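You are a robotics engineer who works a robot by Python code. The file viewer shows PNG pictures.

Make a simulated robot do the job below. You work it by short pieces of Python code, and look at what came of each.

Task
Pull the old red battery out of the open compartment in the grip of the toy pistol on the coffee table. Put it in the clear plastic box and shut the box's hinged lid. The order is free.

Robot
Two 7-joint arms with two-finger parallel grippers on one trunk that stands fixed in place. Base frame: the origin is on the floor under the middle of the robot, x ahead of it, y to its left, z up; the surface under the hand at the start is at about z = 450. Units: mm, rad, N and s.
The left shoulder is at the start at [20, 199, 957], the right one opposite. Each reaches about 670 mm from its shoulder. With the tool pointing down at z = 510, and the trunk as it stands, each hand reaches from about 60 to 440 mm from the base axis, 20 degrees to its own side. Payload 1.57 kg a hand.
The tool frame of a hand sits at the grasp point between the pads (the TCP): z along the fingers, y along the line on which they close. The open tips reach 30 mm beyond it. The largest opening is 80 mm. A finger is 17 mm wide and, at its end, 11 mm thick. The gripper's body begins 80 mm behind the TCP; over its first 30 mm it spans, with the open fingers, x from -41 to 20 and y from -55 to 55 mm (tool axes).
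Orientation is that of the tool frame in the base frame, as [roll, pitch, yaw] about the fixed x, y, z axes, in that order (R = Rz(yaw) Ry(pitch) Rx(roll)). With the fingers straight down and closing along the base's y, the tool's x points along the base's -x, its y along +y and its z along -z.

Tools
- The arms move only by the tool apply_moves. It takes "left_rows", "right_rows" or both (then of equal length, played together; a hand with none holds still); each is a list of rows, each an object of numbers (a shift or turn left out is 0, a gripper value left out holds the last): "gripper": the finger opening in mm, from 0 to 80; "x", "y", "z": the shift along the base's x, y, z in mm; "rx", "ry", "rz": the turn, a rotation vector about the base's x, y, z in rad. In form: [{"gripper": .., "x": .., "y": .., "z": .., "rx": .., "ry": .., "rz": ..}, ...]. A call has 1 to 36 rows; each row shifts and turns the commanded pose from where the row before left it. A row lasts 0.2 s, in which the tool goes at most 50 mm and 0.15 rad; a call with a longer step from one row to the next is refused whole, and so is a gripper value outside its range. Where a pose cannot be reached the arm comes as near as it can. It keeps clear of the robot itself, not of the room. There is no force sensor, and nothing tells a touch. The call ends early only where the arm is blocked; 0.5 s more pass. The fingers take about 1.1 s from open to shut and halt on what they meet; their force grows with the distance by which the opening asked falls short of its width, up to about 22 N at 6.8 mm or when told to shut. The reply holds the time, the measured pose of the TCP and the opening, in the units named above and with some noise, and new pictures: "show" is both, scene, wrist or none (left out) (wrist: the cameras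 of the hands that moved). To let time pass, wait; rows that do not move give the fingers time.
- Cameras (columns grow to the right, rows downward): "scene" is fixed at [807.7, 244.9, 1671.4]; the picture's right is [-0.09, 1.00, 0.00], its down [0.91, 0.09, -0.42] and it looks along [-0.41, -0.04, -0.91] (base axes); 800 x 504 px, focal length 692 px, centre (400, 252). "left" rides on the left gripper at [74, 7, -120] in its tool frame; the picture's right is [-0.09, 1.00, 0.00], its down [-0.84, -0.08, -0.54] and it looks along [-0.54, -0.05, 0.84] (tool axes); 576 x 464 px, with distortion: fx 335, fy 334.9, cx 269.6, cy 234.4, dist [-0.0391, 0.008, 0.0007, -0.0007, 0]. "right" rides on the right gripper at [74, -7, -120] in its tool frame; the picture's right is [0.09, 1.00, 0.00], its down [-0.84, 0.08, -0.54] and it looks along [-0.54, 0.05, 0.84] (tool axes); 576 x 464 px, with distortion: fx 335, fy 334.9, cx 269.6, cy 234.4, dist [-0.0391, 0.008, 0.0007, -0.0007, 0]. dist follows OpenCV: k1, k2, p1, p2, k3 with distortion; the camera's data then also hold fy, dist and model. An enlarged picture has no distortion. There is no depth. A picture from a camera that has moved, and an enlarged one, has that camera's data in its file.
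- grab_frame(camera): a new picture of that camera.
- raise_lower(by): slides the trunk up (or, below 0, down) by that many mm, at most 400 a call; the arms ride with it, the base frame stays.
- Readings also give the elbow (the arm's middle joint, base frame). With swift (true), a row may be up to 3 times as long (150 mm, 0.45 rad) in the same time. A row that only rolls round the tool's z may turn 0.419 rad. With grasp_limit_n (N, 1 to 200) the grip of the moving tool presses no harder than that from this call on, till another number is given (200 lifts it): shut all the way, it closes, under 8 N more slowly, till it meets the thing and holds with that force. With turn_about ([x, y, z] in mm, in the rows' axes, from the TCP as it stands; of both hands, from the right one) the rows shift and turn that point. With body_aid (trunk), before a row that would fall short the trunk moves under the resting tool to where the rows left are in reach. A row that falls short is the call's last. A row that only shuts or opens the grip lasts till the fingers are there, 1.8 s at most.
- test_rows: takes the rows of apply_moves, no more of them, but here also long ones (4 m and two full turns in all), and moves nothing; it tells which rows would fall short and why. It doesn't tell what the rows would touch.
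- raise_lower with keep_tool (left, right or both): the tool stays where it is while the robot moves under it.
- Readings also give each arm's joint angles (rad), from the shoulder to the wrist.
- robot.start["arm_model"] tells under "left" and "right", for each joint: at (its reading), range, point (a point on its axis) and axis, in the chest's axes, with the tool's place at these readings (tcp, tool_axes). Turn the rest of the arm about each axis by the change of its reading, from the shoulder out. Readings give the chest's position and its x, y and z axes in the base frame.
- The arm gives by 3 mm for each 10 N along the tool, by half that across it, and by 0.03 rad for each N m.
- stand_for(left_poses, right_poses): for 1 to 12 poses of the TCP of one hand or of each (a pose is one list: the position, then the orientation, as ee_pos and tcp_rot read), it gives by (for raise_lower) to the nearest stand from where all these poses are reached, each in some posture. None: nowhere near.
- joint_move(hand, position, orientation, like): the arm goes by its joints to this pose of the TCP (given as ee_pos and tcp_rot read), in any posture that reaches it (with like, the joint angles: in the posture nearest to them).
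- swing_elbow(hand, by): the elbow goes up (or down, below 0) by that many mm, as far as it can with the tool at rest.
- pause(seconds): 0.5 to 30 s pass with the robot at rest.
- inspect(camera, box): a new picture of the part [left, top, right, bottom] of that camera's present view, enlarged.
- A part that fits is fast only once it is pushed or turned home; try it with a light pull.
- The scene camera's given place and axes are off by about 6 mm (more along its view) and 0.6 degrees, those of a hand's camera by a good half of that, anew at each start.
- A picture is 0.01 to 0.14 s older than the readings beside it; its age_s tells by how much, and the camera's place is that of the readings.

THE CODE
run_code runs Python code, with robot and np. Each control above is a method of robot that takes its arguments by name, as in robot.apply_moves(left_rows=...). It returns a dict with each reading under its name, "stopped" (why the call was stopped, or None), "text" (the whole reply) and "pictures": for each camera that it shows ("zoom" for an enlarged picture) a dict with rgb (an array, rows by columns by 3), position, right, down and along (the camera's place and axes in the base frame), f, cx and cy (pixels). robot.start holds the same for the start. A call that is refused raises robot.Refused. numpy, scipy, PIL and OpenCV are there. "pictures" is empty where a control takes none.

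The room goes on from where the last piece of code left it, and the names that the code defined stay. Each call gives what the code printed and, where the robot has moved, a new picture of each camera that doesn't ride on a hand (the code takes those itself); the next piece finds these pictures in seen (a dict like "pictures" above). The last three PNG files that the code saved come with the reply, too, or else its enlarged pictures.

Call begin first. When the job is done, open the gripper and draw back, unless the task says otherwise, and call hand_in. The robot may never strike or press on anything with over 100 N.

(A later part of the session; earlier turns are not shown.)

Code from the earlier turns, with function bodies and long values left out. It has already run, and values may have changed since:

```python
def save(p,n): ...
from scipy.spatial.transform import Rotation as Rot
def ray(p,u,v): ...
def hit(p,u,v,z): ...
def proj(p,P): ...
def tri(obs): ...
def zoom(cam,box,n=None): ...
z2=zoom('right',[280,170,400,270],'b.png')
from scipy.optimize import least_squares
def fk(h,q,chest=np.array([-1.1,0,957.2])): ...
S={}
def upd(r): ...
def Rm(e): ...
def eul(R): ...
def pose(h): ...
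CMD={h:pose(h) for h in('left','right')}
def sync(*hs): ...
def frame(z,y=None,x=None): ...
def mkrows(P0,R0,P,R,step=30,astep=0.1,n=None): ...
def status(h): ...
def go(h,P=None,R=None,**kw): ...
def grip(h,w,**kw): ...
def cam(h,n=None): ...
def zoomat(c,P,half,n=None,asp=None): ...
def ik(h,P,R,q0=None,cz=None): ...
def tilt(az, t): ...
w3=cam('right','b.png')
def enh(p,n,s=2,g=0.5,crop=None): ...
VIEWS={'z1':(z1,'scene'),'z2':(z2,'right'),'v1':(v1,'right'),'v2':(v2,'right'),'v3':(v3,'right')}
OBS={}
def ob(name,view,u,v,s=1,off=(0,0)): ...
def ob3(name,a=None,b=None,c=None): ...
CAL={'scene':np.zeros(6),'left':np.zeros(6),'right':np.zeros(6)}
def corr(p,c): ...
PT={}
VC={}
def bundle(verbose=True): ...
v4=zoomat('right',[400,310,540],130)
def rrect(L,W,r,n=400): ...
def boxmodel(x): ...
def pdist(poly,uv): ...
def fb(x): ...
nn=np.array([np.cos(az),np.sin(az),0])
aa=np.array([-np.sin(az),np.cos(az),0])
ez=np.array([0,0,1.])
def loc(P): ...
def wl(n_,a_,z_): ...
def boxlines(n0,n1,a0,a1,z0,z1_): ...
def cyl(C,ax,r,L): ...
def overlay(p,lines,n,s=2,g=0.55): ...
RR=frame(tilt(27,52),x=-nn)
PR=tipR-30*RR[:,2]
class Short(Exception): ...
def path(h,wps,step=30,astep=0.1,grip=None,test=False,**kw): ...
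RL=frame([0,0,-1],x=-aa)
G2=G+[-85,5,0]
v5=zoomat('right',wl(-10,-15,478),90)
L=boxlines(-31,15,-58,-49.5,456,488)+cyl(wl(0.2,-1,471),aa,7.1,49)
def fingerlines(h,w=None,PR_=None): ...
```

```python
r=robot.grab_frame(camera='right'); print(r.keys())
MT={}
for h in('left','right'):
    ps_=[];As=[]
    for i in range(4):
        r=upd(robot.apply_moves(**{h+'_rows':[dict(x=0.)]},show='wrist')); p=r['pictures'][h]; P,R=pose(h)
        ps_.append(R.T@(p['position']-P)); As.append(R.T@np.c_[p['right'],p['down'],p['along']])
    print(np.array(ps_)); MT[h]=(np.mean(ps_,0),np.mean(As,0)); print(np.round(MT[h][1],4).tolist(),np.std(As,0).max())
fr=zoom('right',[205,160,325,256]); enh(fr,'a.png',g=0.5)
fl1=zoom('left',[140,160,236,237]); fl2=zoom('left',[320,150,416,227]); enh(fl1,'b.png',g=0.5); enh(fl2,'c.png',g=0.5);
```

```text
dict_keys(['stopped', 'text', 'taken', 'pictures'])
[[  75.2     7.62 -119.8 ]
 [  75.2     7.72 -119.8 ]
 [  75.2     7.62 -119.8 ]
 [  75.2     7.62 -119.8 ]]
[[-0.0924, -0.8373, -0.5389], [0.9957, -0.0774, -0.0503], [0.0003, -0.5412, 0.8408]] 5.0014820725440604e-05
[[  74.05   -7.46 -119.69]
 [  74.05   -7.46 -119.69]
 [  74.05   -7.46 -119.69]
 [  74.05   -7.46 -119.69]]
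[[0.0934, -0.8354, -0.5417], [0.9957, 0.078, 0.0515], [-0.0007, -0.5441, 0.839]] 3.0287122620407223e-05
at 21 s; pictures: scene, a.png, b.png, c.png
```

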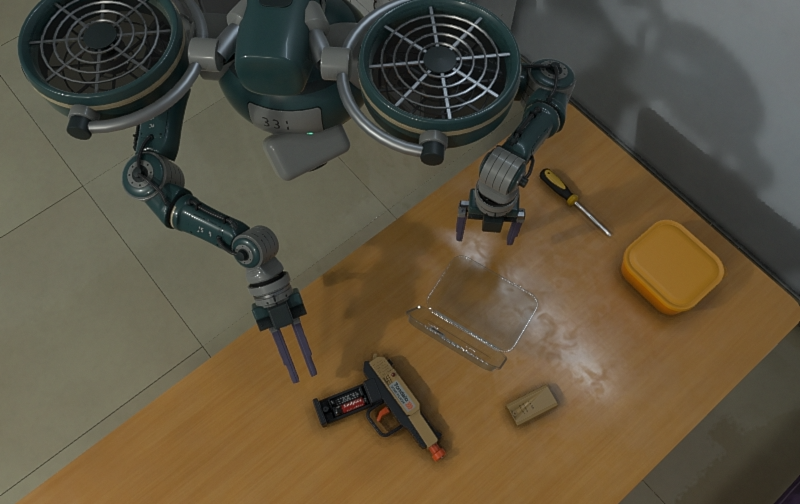

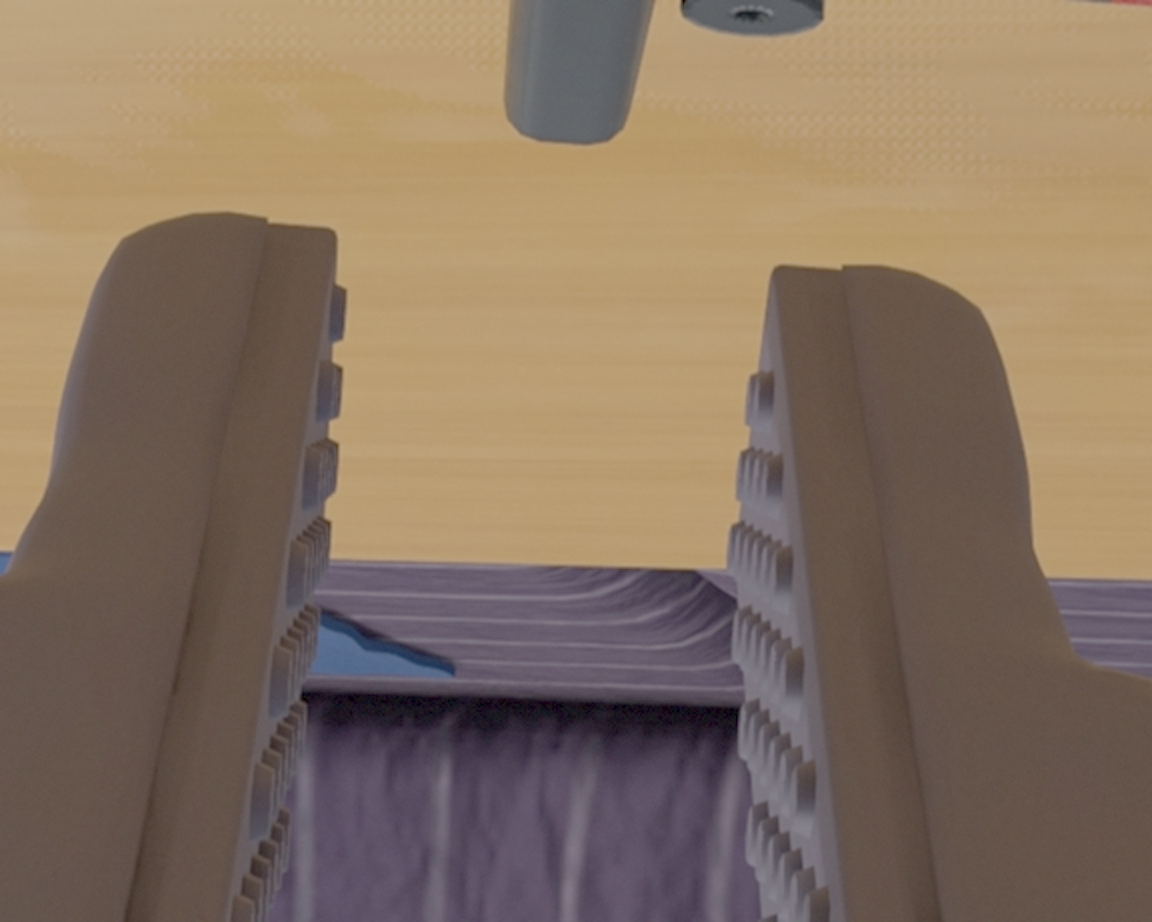

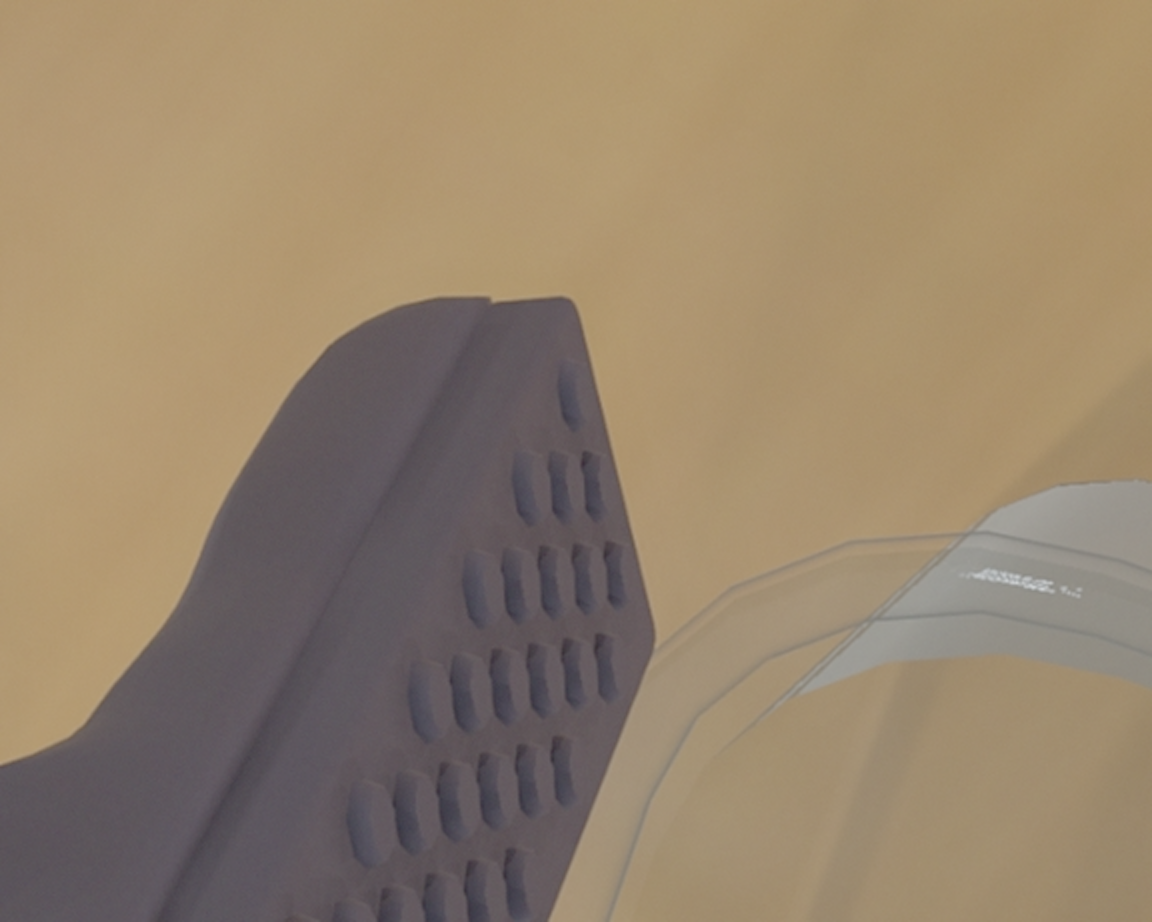

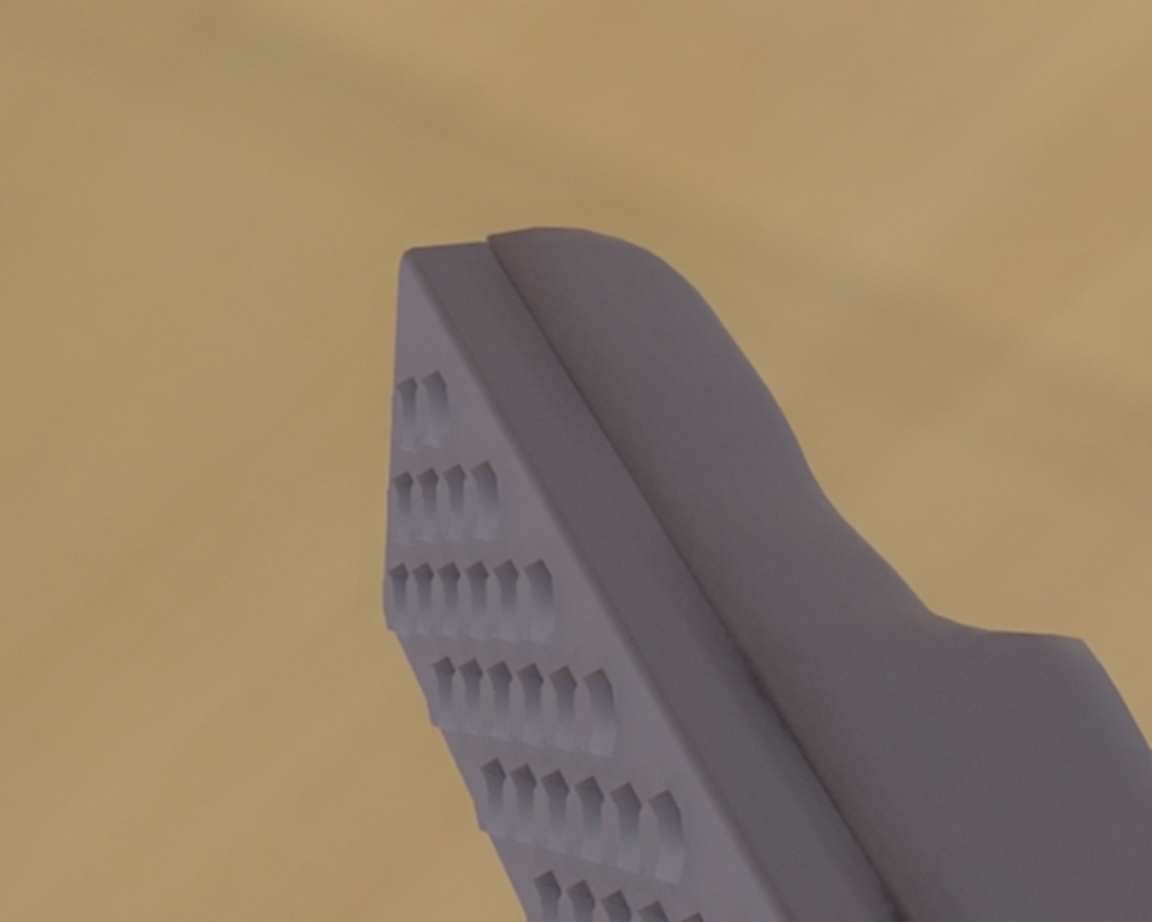

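```python
def toolview(p,h):
    q=dict(p); q['position']=MT[h][0]; q['right'],q['down'],q['along']=MT[h][1].T; return q
FO=[('right',fr,19.8,1,-1,(336/2,229/2),1.5),('right',fr,19.8,1,1,(774/2,266/2),1.5),('right',v4,80,1,1,(722/2,45/2),1),('right',v4,80,-1,1,(692/2,172/2),1),
('right',z2,80,1,1,(327,106),1.5),('right',w3,80,1,-1,(174.5,178.5),0.7),
('left',fl1,80,1,-1,(573/2,296/2),1.5),('left',fl1,80,-1,-1,(657/2,645/2),3),('left',fl2,80,1,1,(403/2,248/2),1.5),('left',fl2,80,-1,1,(384/2,612/2),3)]
def bundle(verbose=True):
    names=[n for n in OBS if len(OBS[n])>=2]; cams=['scene','left','right']; vs=list(VIEWS)
    k=21+6*len(vs)
    x0=np.r_[np.zeros(k),np.concatenate([tri([(VIEWS[v][0],*uv) for v,uv in OBS[n].items()])[0] for n in names])]
    sg={'scene':np.r_[4,4,7,[0.007]*3],'left':np.r_[2,2,3,[0.004]*3],'right':np.r_[2,2,3,[0.004]*3]}
    sv=np.r_[[0.4]*3,[0.0015]*3]
    def f(x):
        cs={c:x[6*i:6*i+6]*sg[c] for i,c in enumerate(cams)}
        ps={v:corr(VIEWS[v][0],cs[VIEWS[v][1]]+(VIEWS[v][1]!='scene')*x[21+6*i:27+6*i]*sv) for i,v in enumerate(vs)}
        res=[x[:k]]; hw=8.2+0.5*x[18]; dy=0.7+0.7*x[19]; tz=30+0.5*x[20]
        fr_=[]
        for h,p,w_,sx,sy,uv,sg_ in FO:
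            fr_.append((proj(corr(toolview(p,h),cs[h]),[sx*hw,sy*(w_/2+dy),tz])-uv)/sg_)
        res+=fr_
        for i,n in enumerate(names):
            for v,uv in OBS[n].items(): res.append((proj(ps[v],x[k+3*i:k+3+3*i])-uv)/1.0)
        f.cs=cs; f.ps=ps; f.fr=np.array(fr_); f.g=(hw,dy,tz)
        return np.concatenate(res)
    s=least_squares(f,x0,loss='soft_l1',f_scale=2); f(s.x); CAL.update(f.cs); VC.update(f.ps)
    print('finger',f.g,np.linalg.norm(f.fr,axis=1))
    for i,n in enumerate(names):
        PT[n]=s.x[k+3*i:k+3+3*i]
        if verbose: print(n,loc(PT[n]),np.array([np.linalg.norm(proj(VC[v],PT[n])-uv) for v,uv in OBS[n].items()]))
    for c in cams: print(c,CAL[c][:3],np.degrees(CAL[c][3:]))
    for i,v in enumerate(vs): print(v,s.x[21+6*i:27+6*i])
bundle()
```

```text
finger (np.float64(8.223112082419254), np.float64(0.8471940718293121), np.float64(29.865248076976822)) [0.3  0.65 0.09 1.17 0.26 0.51 0.36 0.58 0.28 0.64]
boss [ -4.3  -40.46 476.77] [1.17 0.65 1.27 0.52 0.21 1.01]
b+ [ -1.74 -19.3  467.3 ] [1.07 1.31 1.22 0.51 0.53 0.11]
f+ [-13.38  12.89 456.76] [1.09 0.7  0.53 1.25 0.46]
f- [-12.68 -15.22 456.79] [0.63 1.3  0.89 2.45 0.45]
fc+ [ -8.74  18.44 456.76] [0.21 0.1  0.2 ]
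ep1 [-20.69  26.02 468.53] [0.29 0.64 0.47 0.47]
ep2 [-20.6   29.2  468.31] [0.75 0.38 0.99 0.76]
ep3 [ -5.32  29.25 468.6 ] [0.99 2.18 1.13 0.73]
ep4 [ -5.26  25.95 468.66] [0.8  1.12 0.97 1.68]
bp1 [ -3.96 -28.89 468.48] [0.52 0.42 0.33]
bp2 [ -3.99 -25.67 468.31] [0.92 0.31 0.84]
bp3 [ 11.07 -25.7  468.69] [0.22 2.49 4.34 0.72]
bp4 [ 10.78 -28.91 468.97] [0.7  1.   1.95 0.8 ]
nwi [-21.76  34.72 462.61] [0.91 0.59 1.54]
nwo [-25.73  34.62 461.84] [0.62 1.21 1.13 1.27]
I_top [  4.44  20.57 471.26] [1.68 3.12 1.21]
I_bot [ -0.73  20.45 469.37] [1.27 0.35 0.6  0.86]
scene [ 2.27 -0.04 -1.84] [ 0.1   0.39 -0.1 ]
left [-1.28  3.27 -0.95] [-0.07 -0.04 -0.03]
right [ 3.4  -2.68  5.24] [0.11 0.28 0.17]
z1 [-0. -0.  0. -0. -0. -0.]
z2 [-0.02 -0.27 -0.01  0.64 -0.03  0.05]
v1 [ 0.57  0.44 -0.22 -0.82  1.17  0.13]
v2 [-0.38 -0.49  0.22  0.66 -0.23 -0.6 ]
v3 [-0.24 -0.14  0.7   0.04 -0.42  0.3 ]
v5 [-0.39  0.52 -0.82 -0.45 -0.28 -0.07]
at 21 s; pictures: none, as the robot has not moved
```

```python
G=wl(3.45,1.3,464.1); print(G)
tipR=wl(-21,-53.6,472)
PR=tipR-30*RR[:,2]
def pistol_lines(): return boxlines(-31,15,-58,-49.3,450,481.3)+cyl(wl(0,-1,464.1),aa,7.1,49)
def settle(h,P,R=None,tol=0.5,n=2,**kw):
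    # correct the remaining position error of a free hand
    for i in range(n):
        e=np.array(P)-pose(h)[0]
        rv=np.zeros(3) if R is None else Rot.from_matrix(R@pose(h)[1].T).as_rotvec()
        if np.linalg.norm(e)<tol and np.linalg.norm(rv)<0.005: break
        upd(robot.apply_moves(**{h+'_rows':[dict(x=float(e[0]),y=float(e[1]),z=float(e[2]),rx=float(rv[0]),ry=float(rv[1]),rz=float(rv[2])),dict(x=0.)]},**kw))
    CMD[h]=(np.array(P,float),CMD[h][1] if R is None else R); status(h)
go('right',PR-20*RR[:,2],RR,step=15)
settle('right',CMD['right'][0],RR)
v6=zoomat('right',wl(-20,-45,472),75)
overlay(corr(v6,'right'),pistol_lines()+fingerlines('right'),'a.png')
sc=zoomat('scene',wl(-20,-45,472),50); overlay(corr(sc,'scene'),pistol_lines()+fingerlines('right'),'b.png',s=1.5)
```

```text
[556.88 145.52 464.1 ]
right t 21.8 pos [526.8  69.4 500.6] err [-0.6  -0.95 -2.18] rerr [0.15 0.3  0.02] w 19.8 q [1.21, 0.04, -1.403, 1.091, 0.572, -0.806, 0.82] elb [243.1, -184.8, 649.5] chest 730.3 stopped None
right t 22.8 pos [528.1  70.  504.3] err [ 0.7  -0.35  1.52] rerr [-0.27 -0.36 -0.1 ] w 19.8 q [1.215, 0.038, -1.403, 1.096, 0.562, -0.817, 0.822] elb [246.1, -179.9, 648.8] chest 730.3 stopped None
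at 23 s; pictures: scene, a.png, b.png
```

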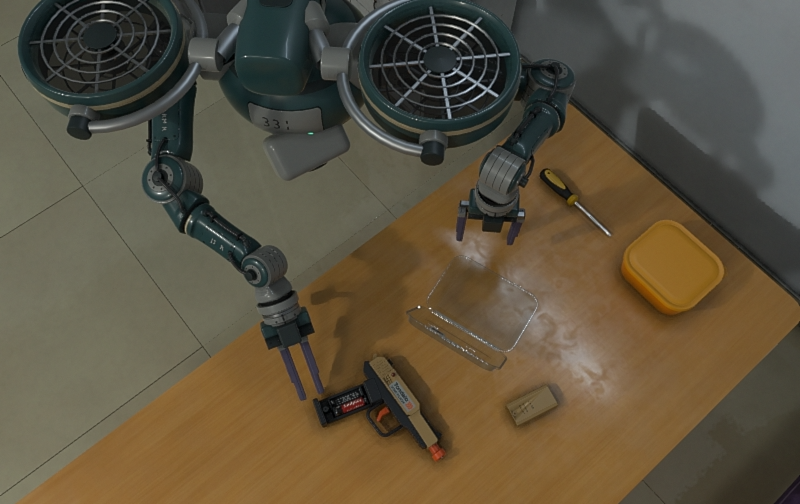

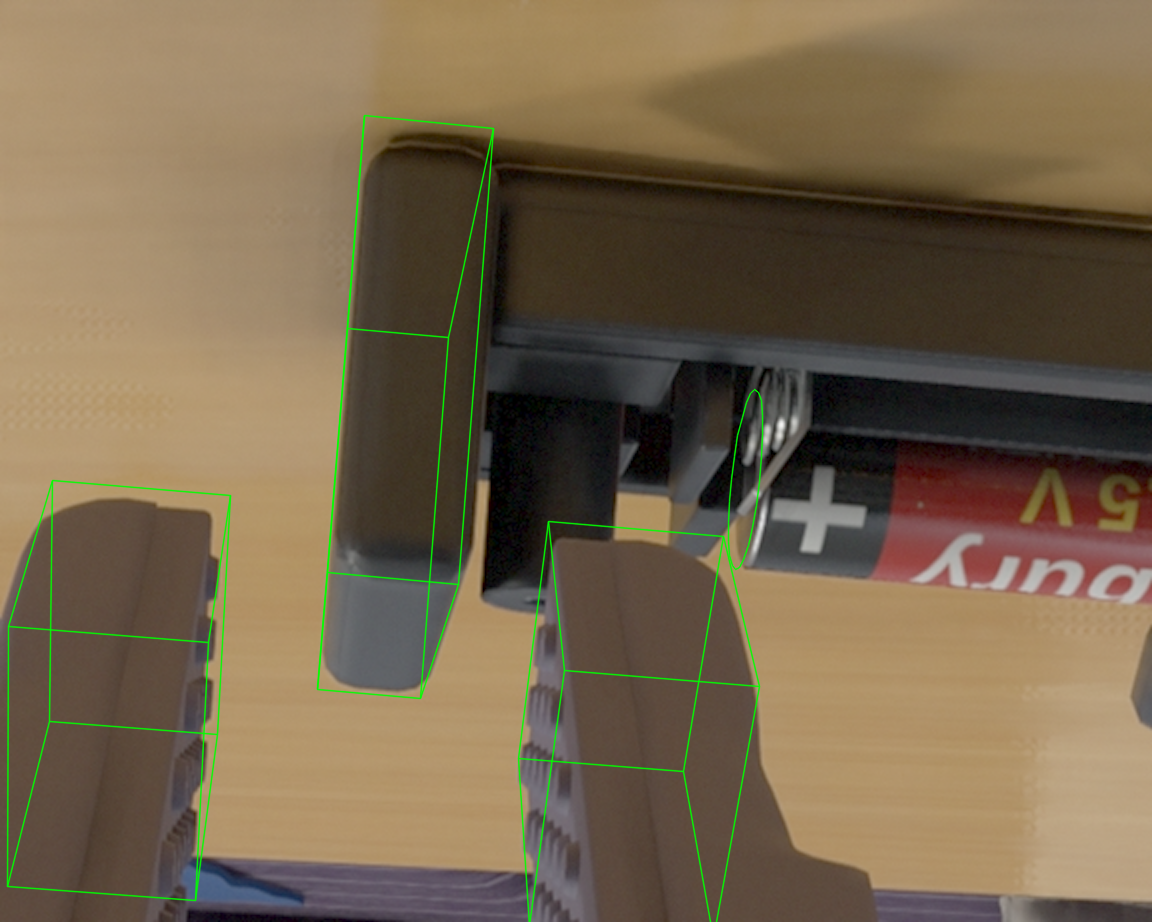

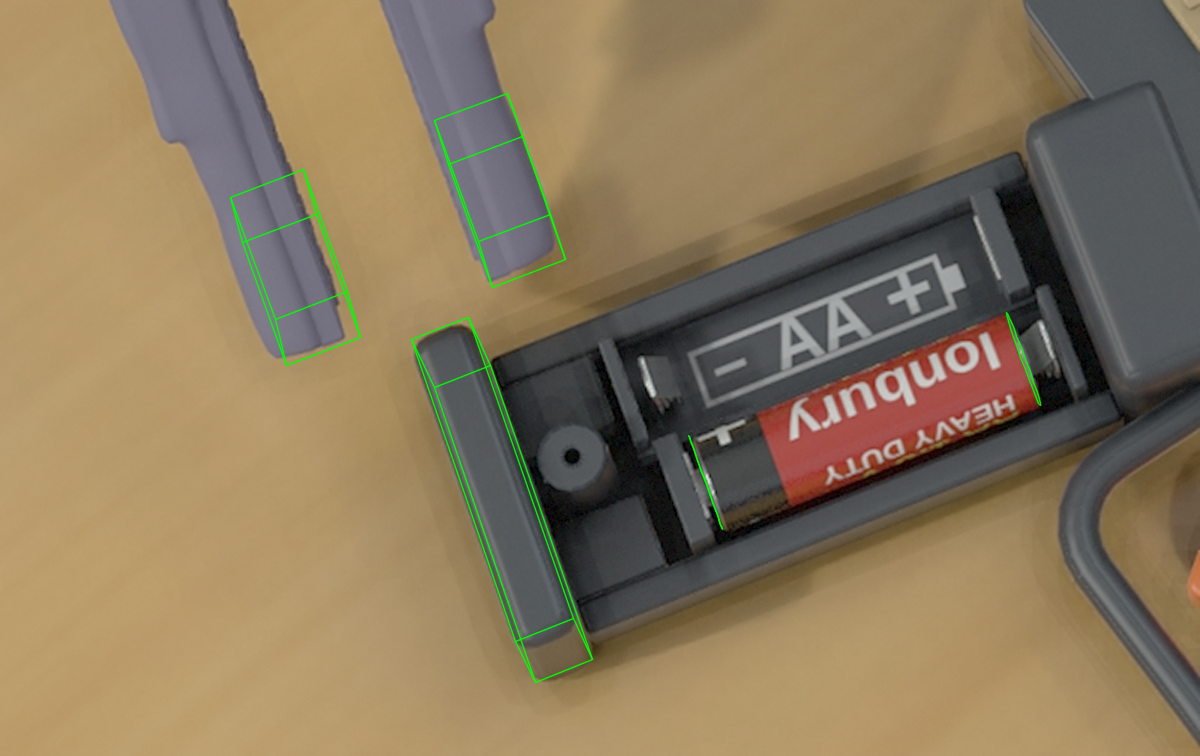

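```python
go('right',PR+0.5*aa,RR,step=7)
v6=zoomat('right',wl(-20,-45,472),75)
overlay(corr(v6,'right'),pistol_lines()+fingerlines('right'),'a.png')
sc=zoomat('scene',wl(-20,-45,472),50); enh(sc,'b.png',s=1.5)
P,R=pose('right'); print(loc(P+30*R[:,2]))
```

```text
right t 23.8 pos [542.2  76.3 491.3] err [ 0.98 -1.65  0.83] rerr [-0.21 -0.33 -0.01] w 19.8 q [1.21, -0.056, -1.405, 0.888, 0.604, -0.712, 0.745] elb [246.8, -158.5, 647.2] chest 730.3 stopped None
[-20.81 -55.13 472.91]
at 24 s; pictures: scene, a.png, b.png
```

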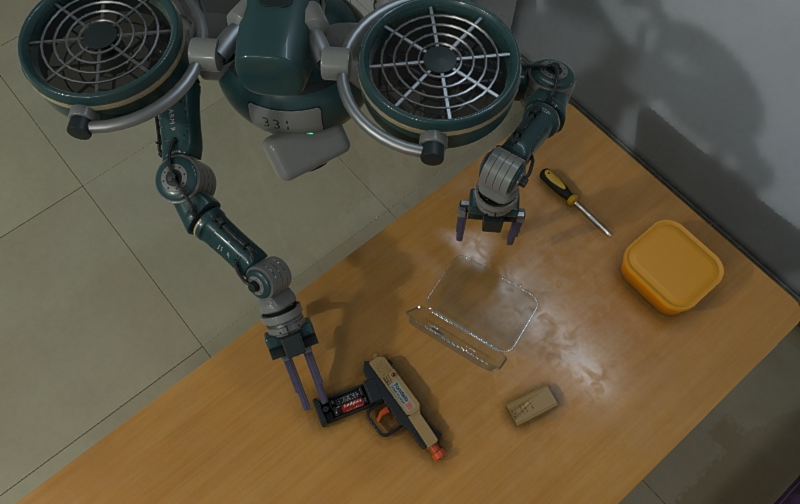

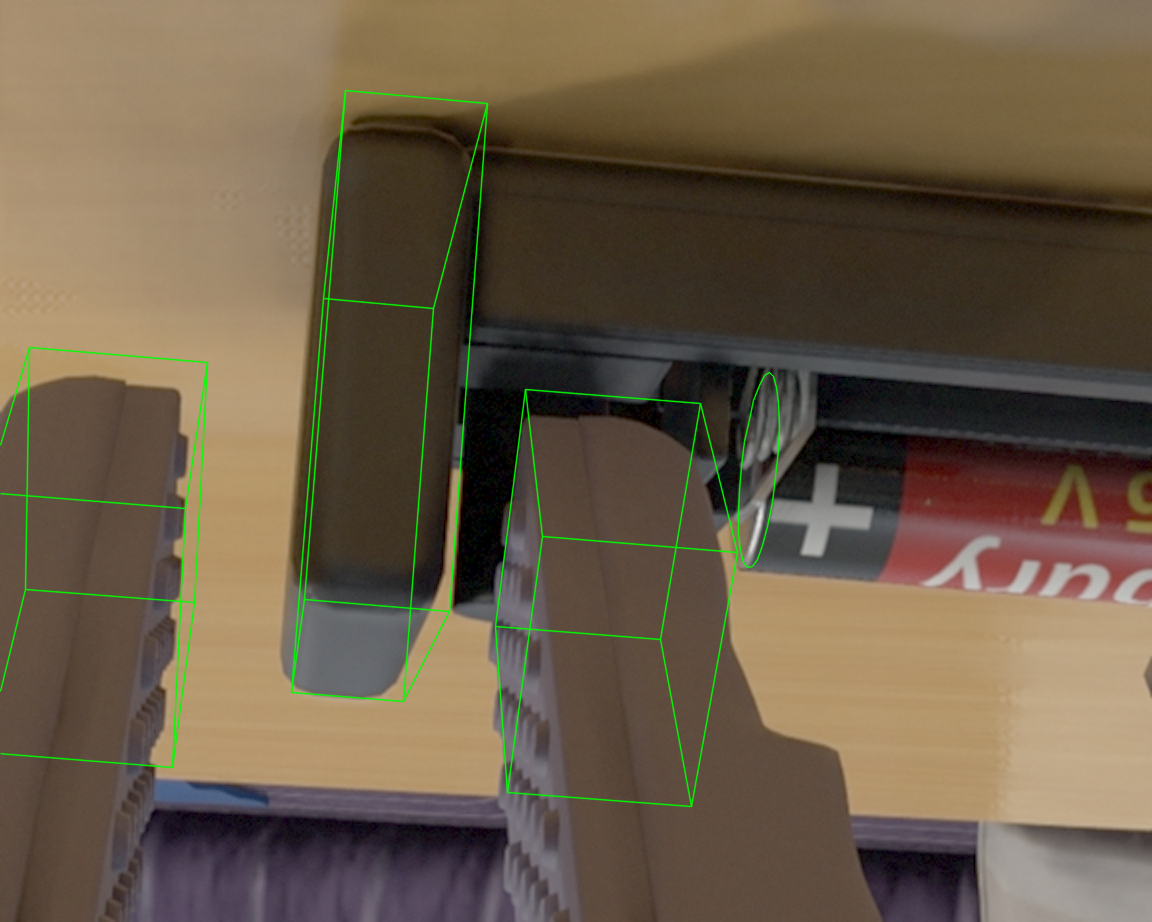

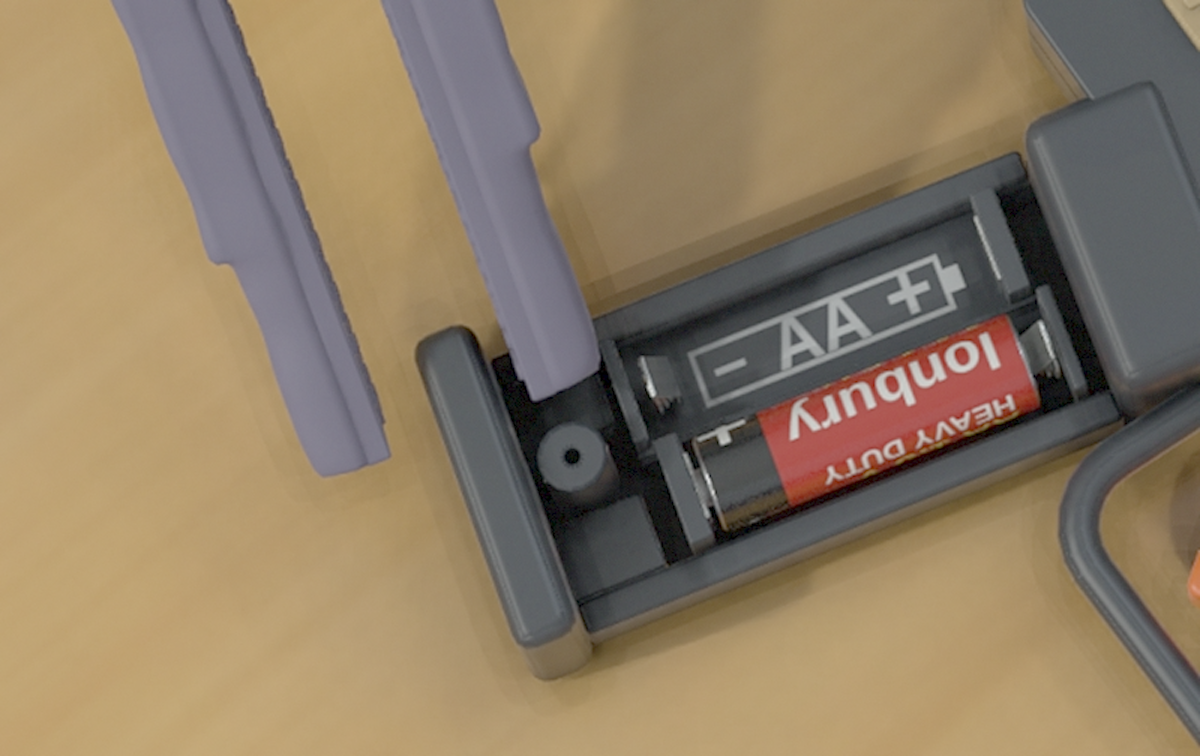

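```python
go('right',CMD['right'][0]+1.3*aa+1.3*nn-1.5*ez)
grip('right',0)
v6=zoomat('right',wl(-20,-25,472),100)
overlay(corr(v6,'right'),pistol_lines(),'a.png')
sc=zoomat('scene',wl(-10,-25,472),50); enh(sc,'b.png',s=1.5)
P,R=pose('right'); print(loc(P+30*R[:,2]))
```

```text
right t 24.4 pos [542.8  77.  490. ] err [ 1.02 -2.69  1.03] rerr [-0.3  -0.31 -0.16] w 19.8 q [1.21, -0.072, -1.405, 0.86, 0.606, -0.702, 0.738] elb [240.8, -155.6, 651.1] chest 730.3 stopped None
right t 25.4 pos [542.7  77.1 490. ] err [ 0.92 -2.59  1.03] rerr [-0.3  -0.31 -0.16] w 9.0 q [1.21, -0.072, -1.405, 0.862, 0.606, -0.702, 0.738] elb [240.8, -155.6, 651.1] chest 730.3 stopped None
[-20.02 -54.72 471.59]
at 25 s; pictures: scene, a.png, b.png
```

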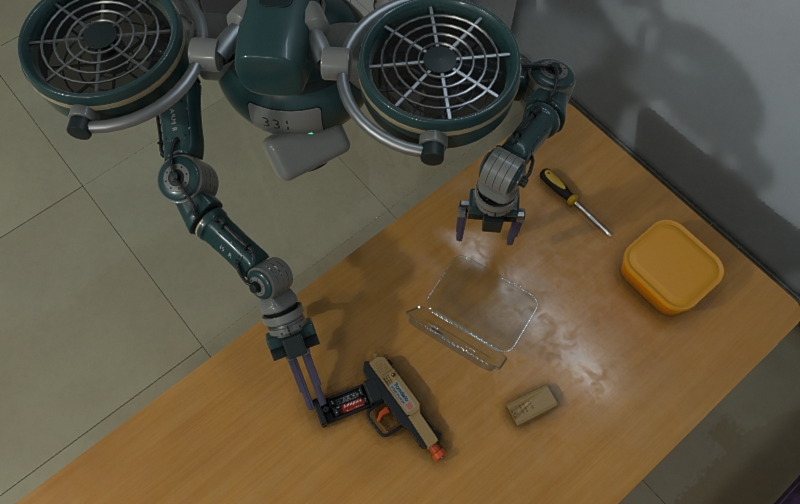

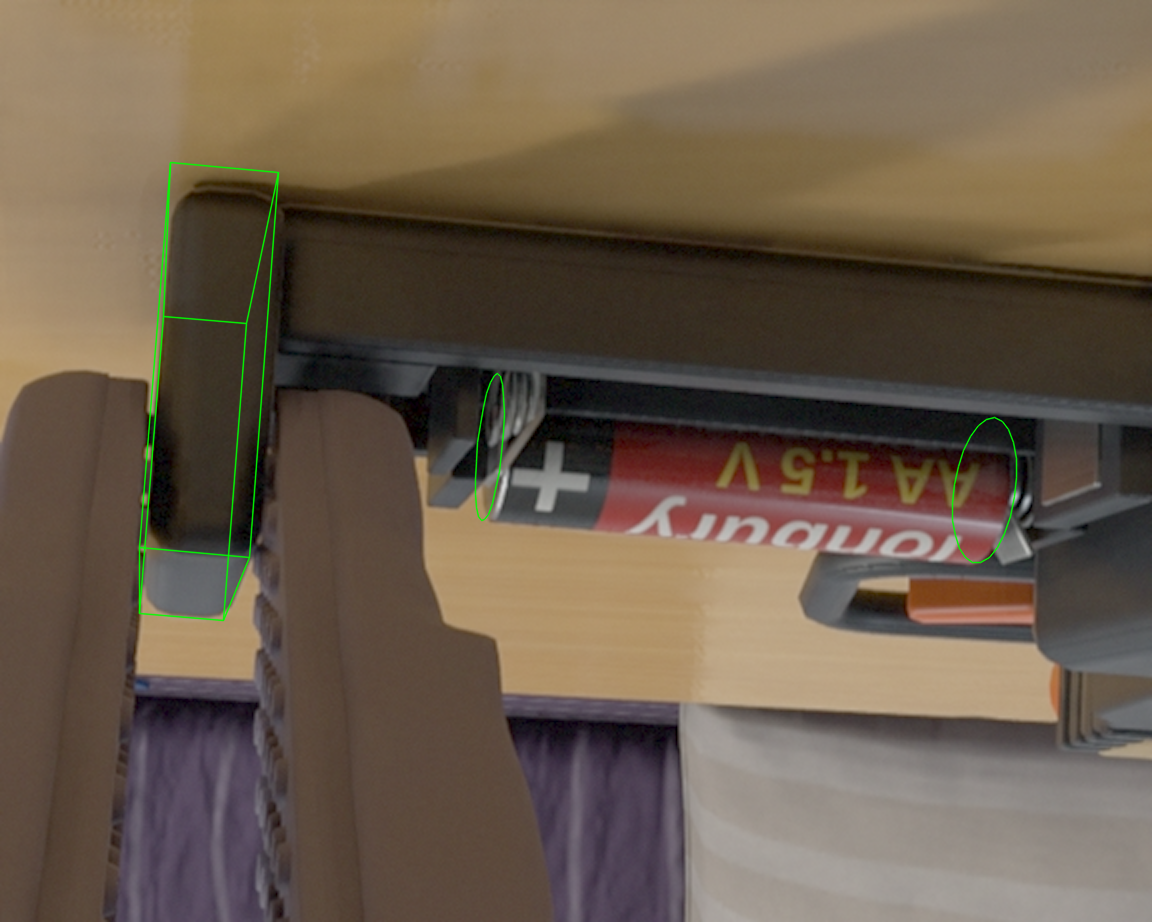

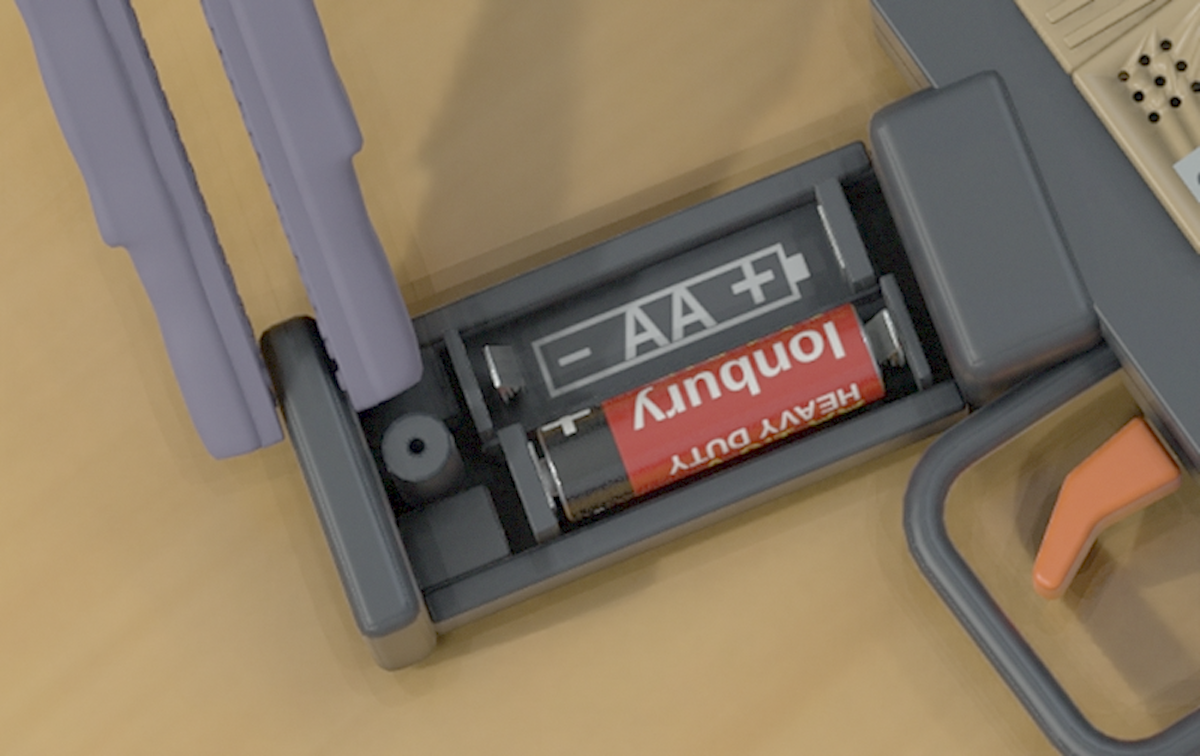

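```python
G_home=G.copy(); PR_home=CMD['right'][0].copy(); PRm_home=pose('right')
go('right',PR_home+[-30,1,0],step=5)
v7=zoomat('right',wl(-20,-25,472)+[-30,1,0],100); enh(v7,'a.png')
```

```text
right t 27.1 pos [513.   78.9 491.5] err [ 1.22 -1.79  2.53] rerr [-0.3  -0.31 -0.16] w 9.0 q [1.194, 0.03, -1.45, 1.145, 0.496, -0.838, 0.922] elb [244.0, -182.7, 647.2] chest 727.8 stopped None
at 27 s; pictures: scene, a.png
```

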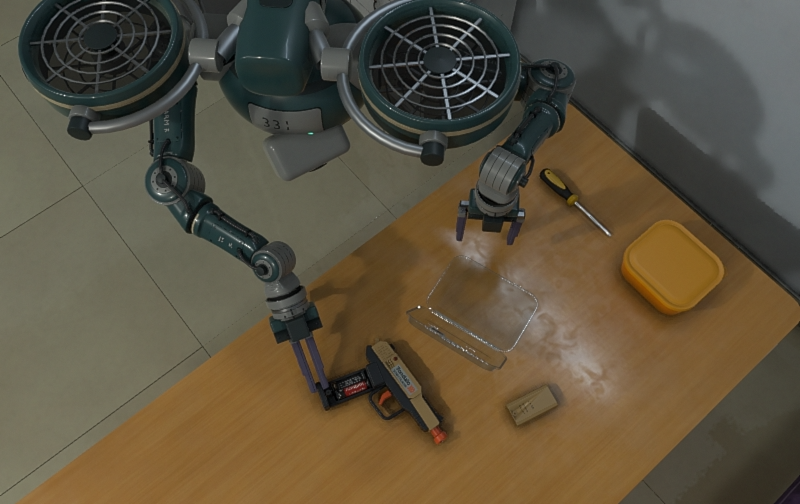

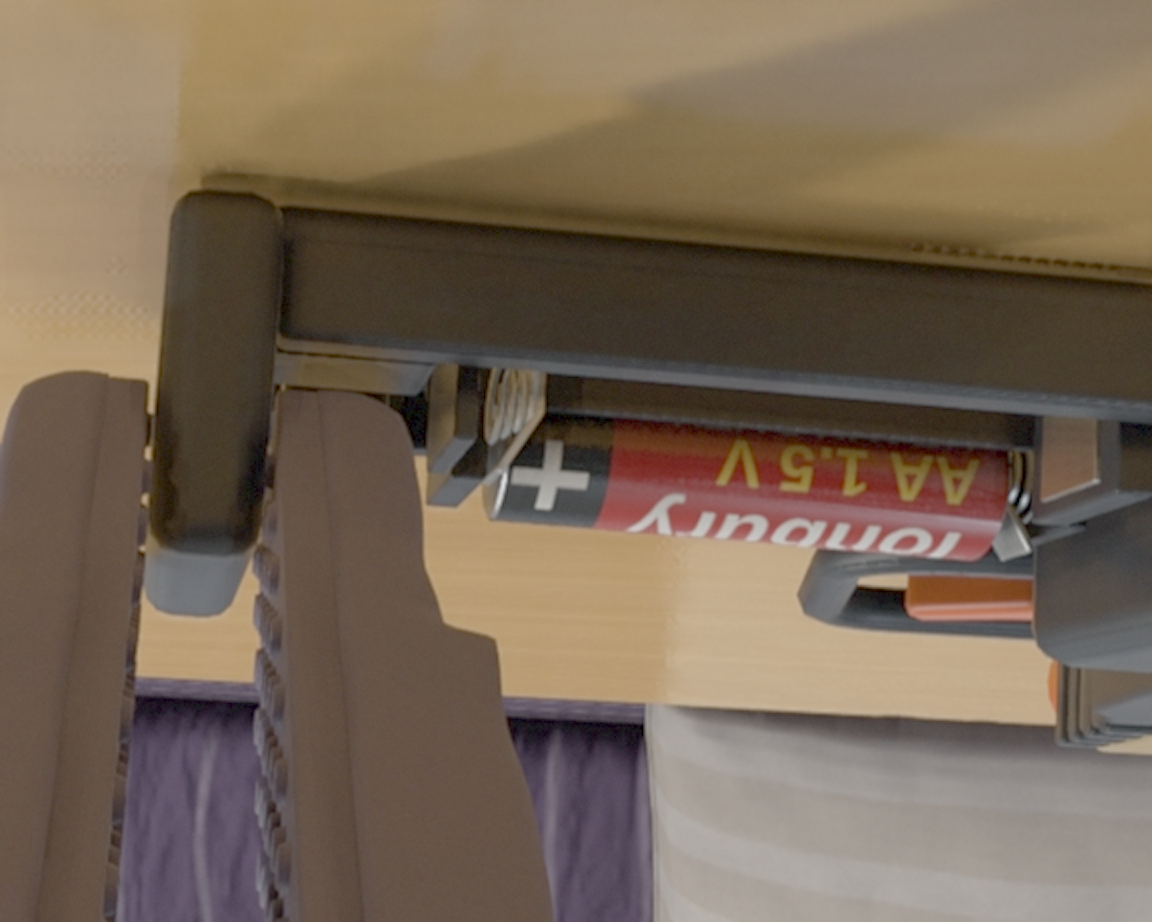

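```python
go('right',PR_home+[-88,2,0],step=6)
go('right',PR_home+[-88,2,-2],step=2)
G=G_home+(pose('right')[0]-PRm_home[0]); print(G)
v7=zoomat('right',wl(-20,-25,472),100); overlay(corr(v7,'right'),pistol_lines(),'a.png')
```

```text
right t 29.5 pos [455.5  81.6 491.3] err [ 1.72 -0.09  2.33] rerr [-0.24 -0.28 -0.18] w 9.0 q [1.114, 0.133, -1.454, 1.522, 0.339, -1.072, 1.086] elb [239.5, -206.0, 626.0] chest 727.8 stopped None
right t 30.1 pos [455.6  81.5 491.2] err [ 1.82 -0.19  4.23] rerr [-0.18 -0.38 -0.18] w 9.0 q [1.112, 0.136, -1.456, 1.529, 0.335, -1.07, 1.087] elb [239.3, -207.2, 621.9] chest 729.3 stopped None
[469.78 149.92 465.3 ]
at 30 s; pictures: scene, a.png
```

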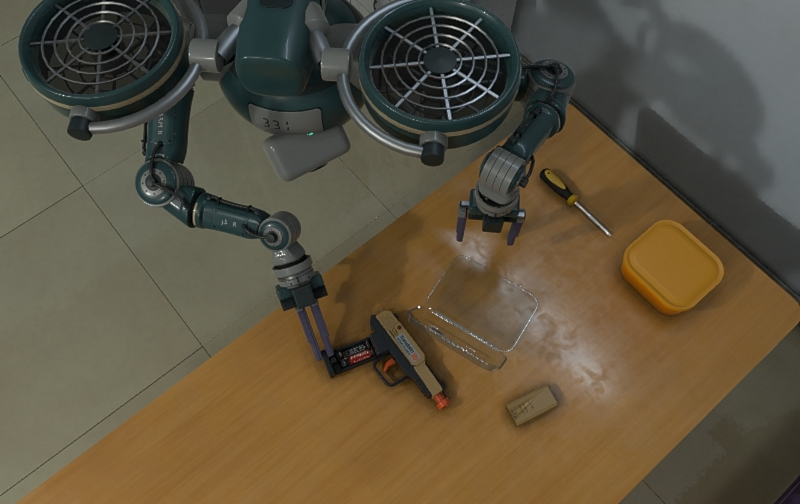

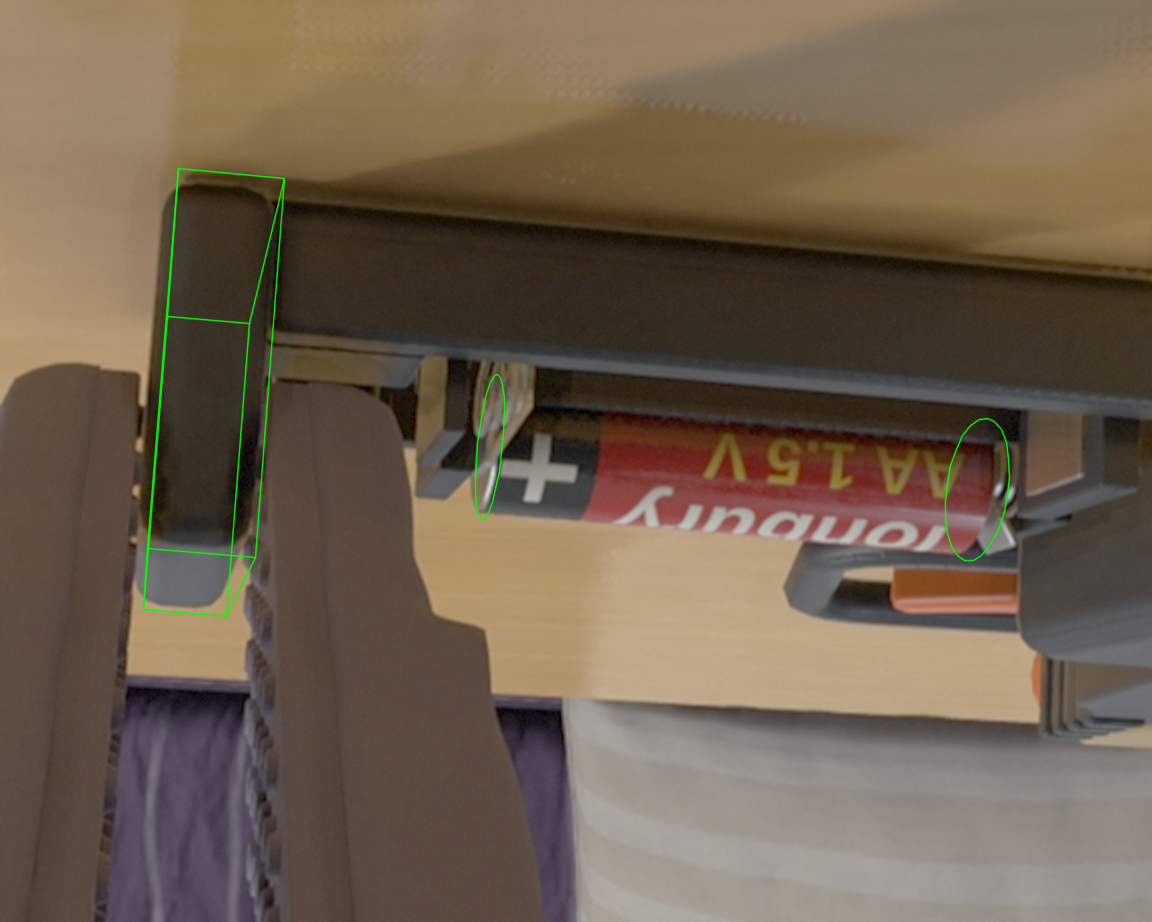

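```python
sync('left')
wps=[([285,350,556],None),([295,300,552],None),([305,220,548],None),([330,175,548],None)]
path('left',wps+[([345,165,548],RL),([G[0]-5,G[1],548],RL),([G[0],G[1],492],RL)],test=True,step=45,astep=0.14)
path('left',wps,step=25,grip=26)
status('right')
```

```text
27 rows: left hand would fall short: row 22 (row 22: joint 6, 7 at its end (1 is at the shoulder); short by 1.0 mm and 0.052 rad; another posture of the arm reaches the last pose; with body_aid the robot looks for a place from which the rows are in reach)
left t 33.5 pos [329.  173.1 547.9] err [-1.  -1.9 -0.1] rerr [ 0.11 -0.11  0.11] w 26.4 q [1.382, 0.78, -1.22, 1.897, 1.51, -1.819, 1.087] elb [205.3, 351.1, 706.3] chest 730.4 stopped None
right t 33.5 pos [455.2  81.2 491.2] err [ 1.42 -0.49  4.23] rerr [-0.16 -0.5  -0.  ] w 9.0 q [1.105, 0.136, -1.459, 1.524, 0.328, -1.061, 1.089] elb [235.7, -207.5, 626.0] chest 730.4 stopped None
at 34 s; pictures: scene
```

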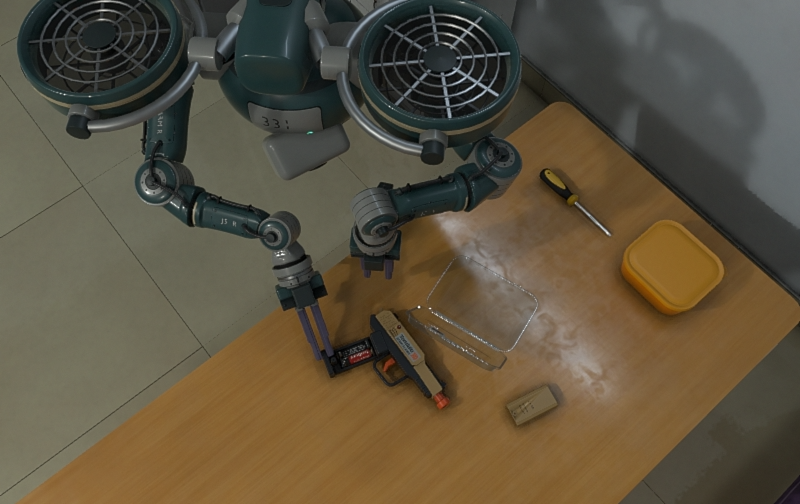

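```python
l2=zoomat('left',wl(-5,0,465),70); overlay(corr(l2,'left'),pistol_lines(),'a.png')
Rmid=Rot.from_rotvec([0,0,np.radians(-35)]).as_matrix()@RL
wps=[([360,160,548],Rmid),([420,152,545],RL),([G[0],G[1],535],RL)]
r=path('left',wps+[([G[0],G[1],492],RL)],test=True)
if 'every row' in r['text']:
    path('left',wps,step=20); status('right')
    l3=zoomat('left',wl(-5,0,465),90); overlay(corr(l3,'left'),pistol_lines()+fingerlines('left'),'b.png')
```

```text
26 rows: every row is in reach
left t 39.0 pos [468.3 148.5 535.1] err [-1.48 -1.42  0.1 ] rerr [ 0.01  0.24 -0.03] w 26.4 q [1.532, 0.194, -1.314, 0.658, 1.351, -1.696, 2.489] elb [257.0, 220.6, 723.1] chest 726.4 stopped None
right t 39.0 pos [455.2  81.2 491.2] err [ 1.42 -0.49  4.23] rerr [-0.22 -0.46 -0.05] w 9.0 q [1.115, 0.136, -1.452, 1.532, 0.339, -1.075, 1.084] elb [236.4, -205.0, 622.0] chest 726.4 stopped None
at 39 s; pictures: scene, a.png, b.png
```

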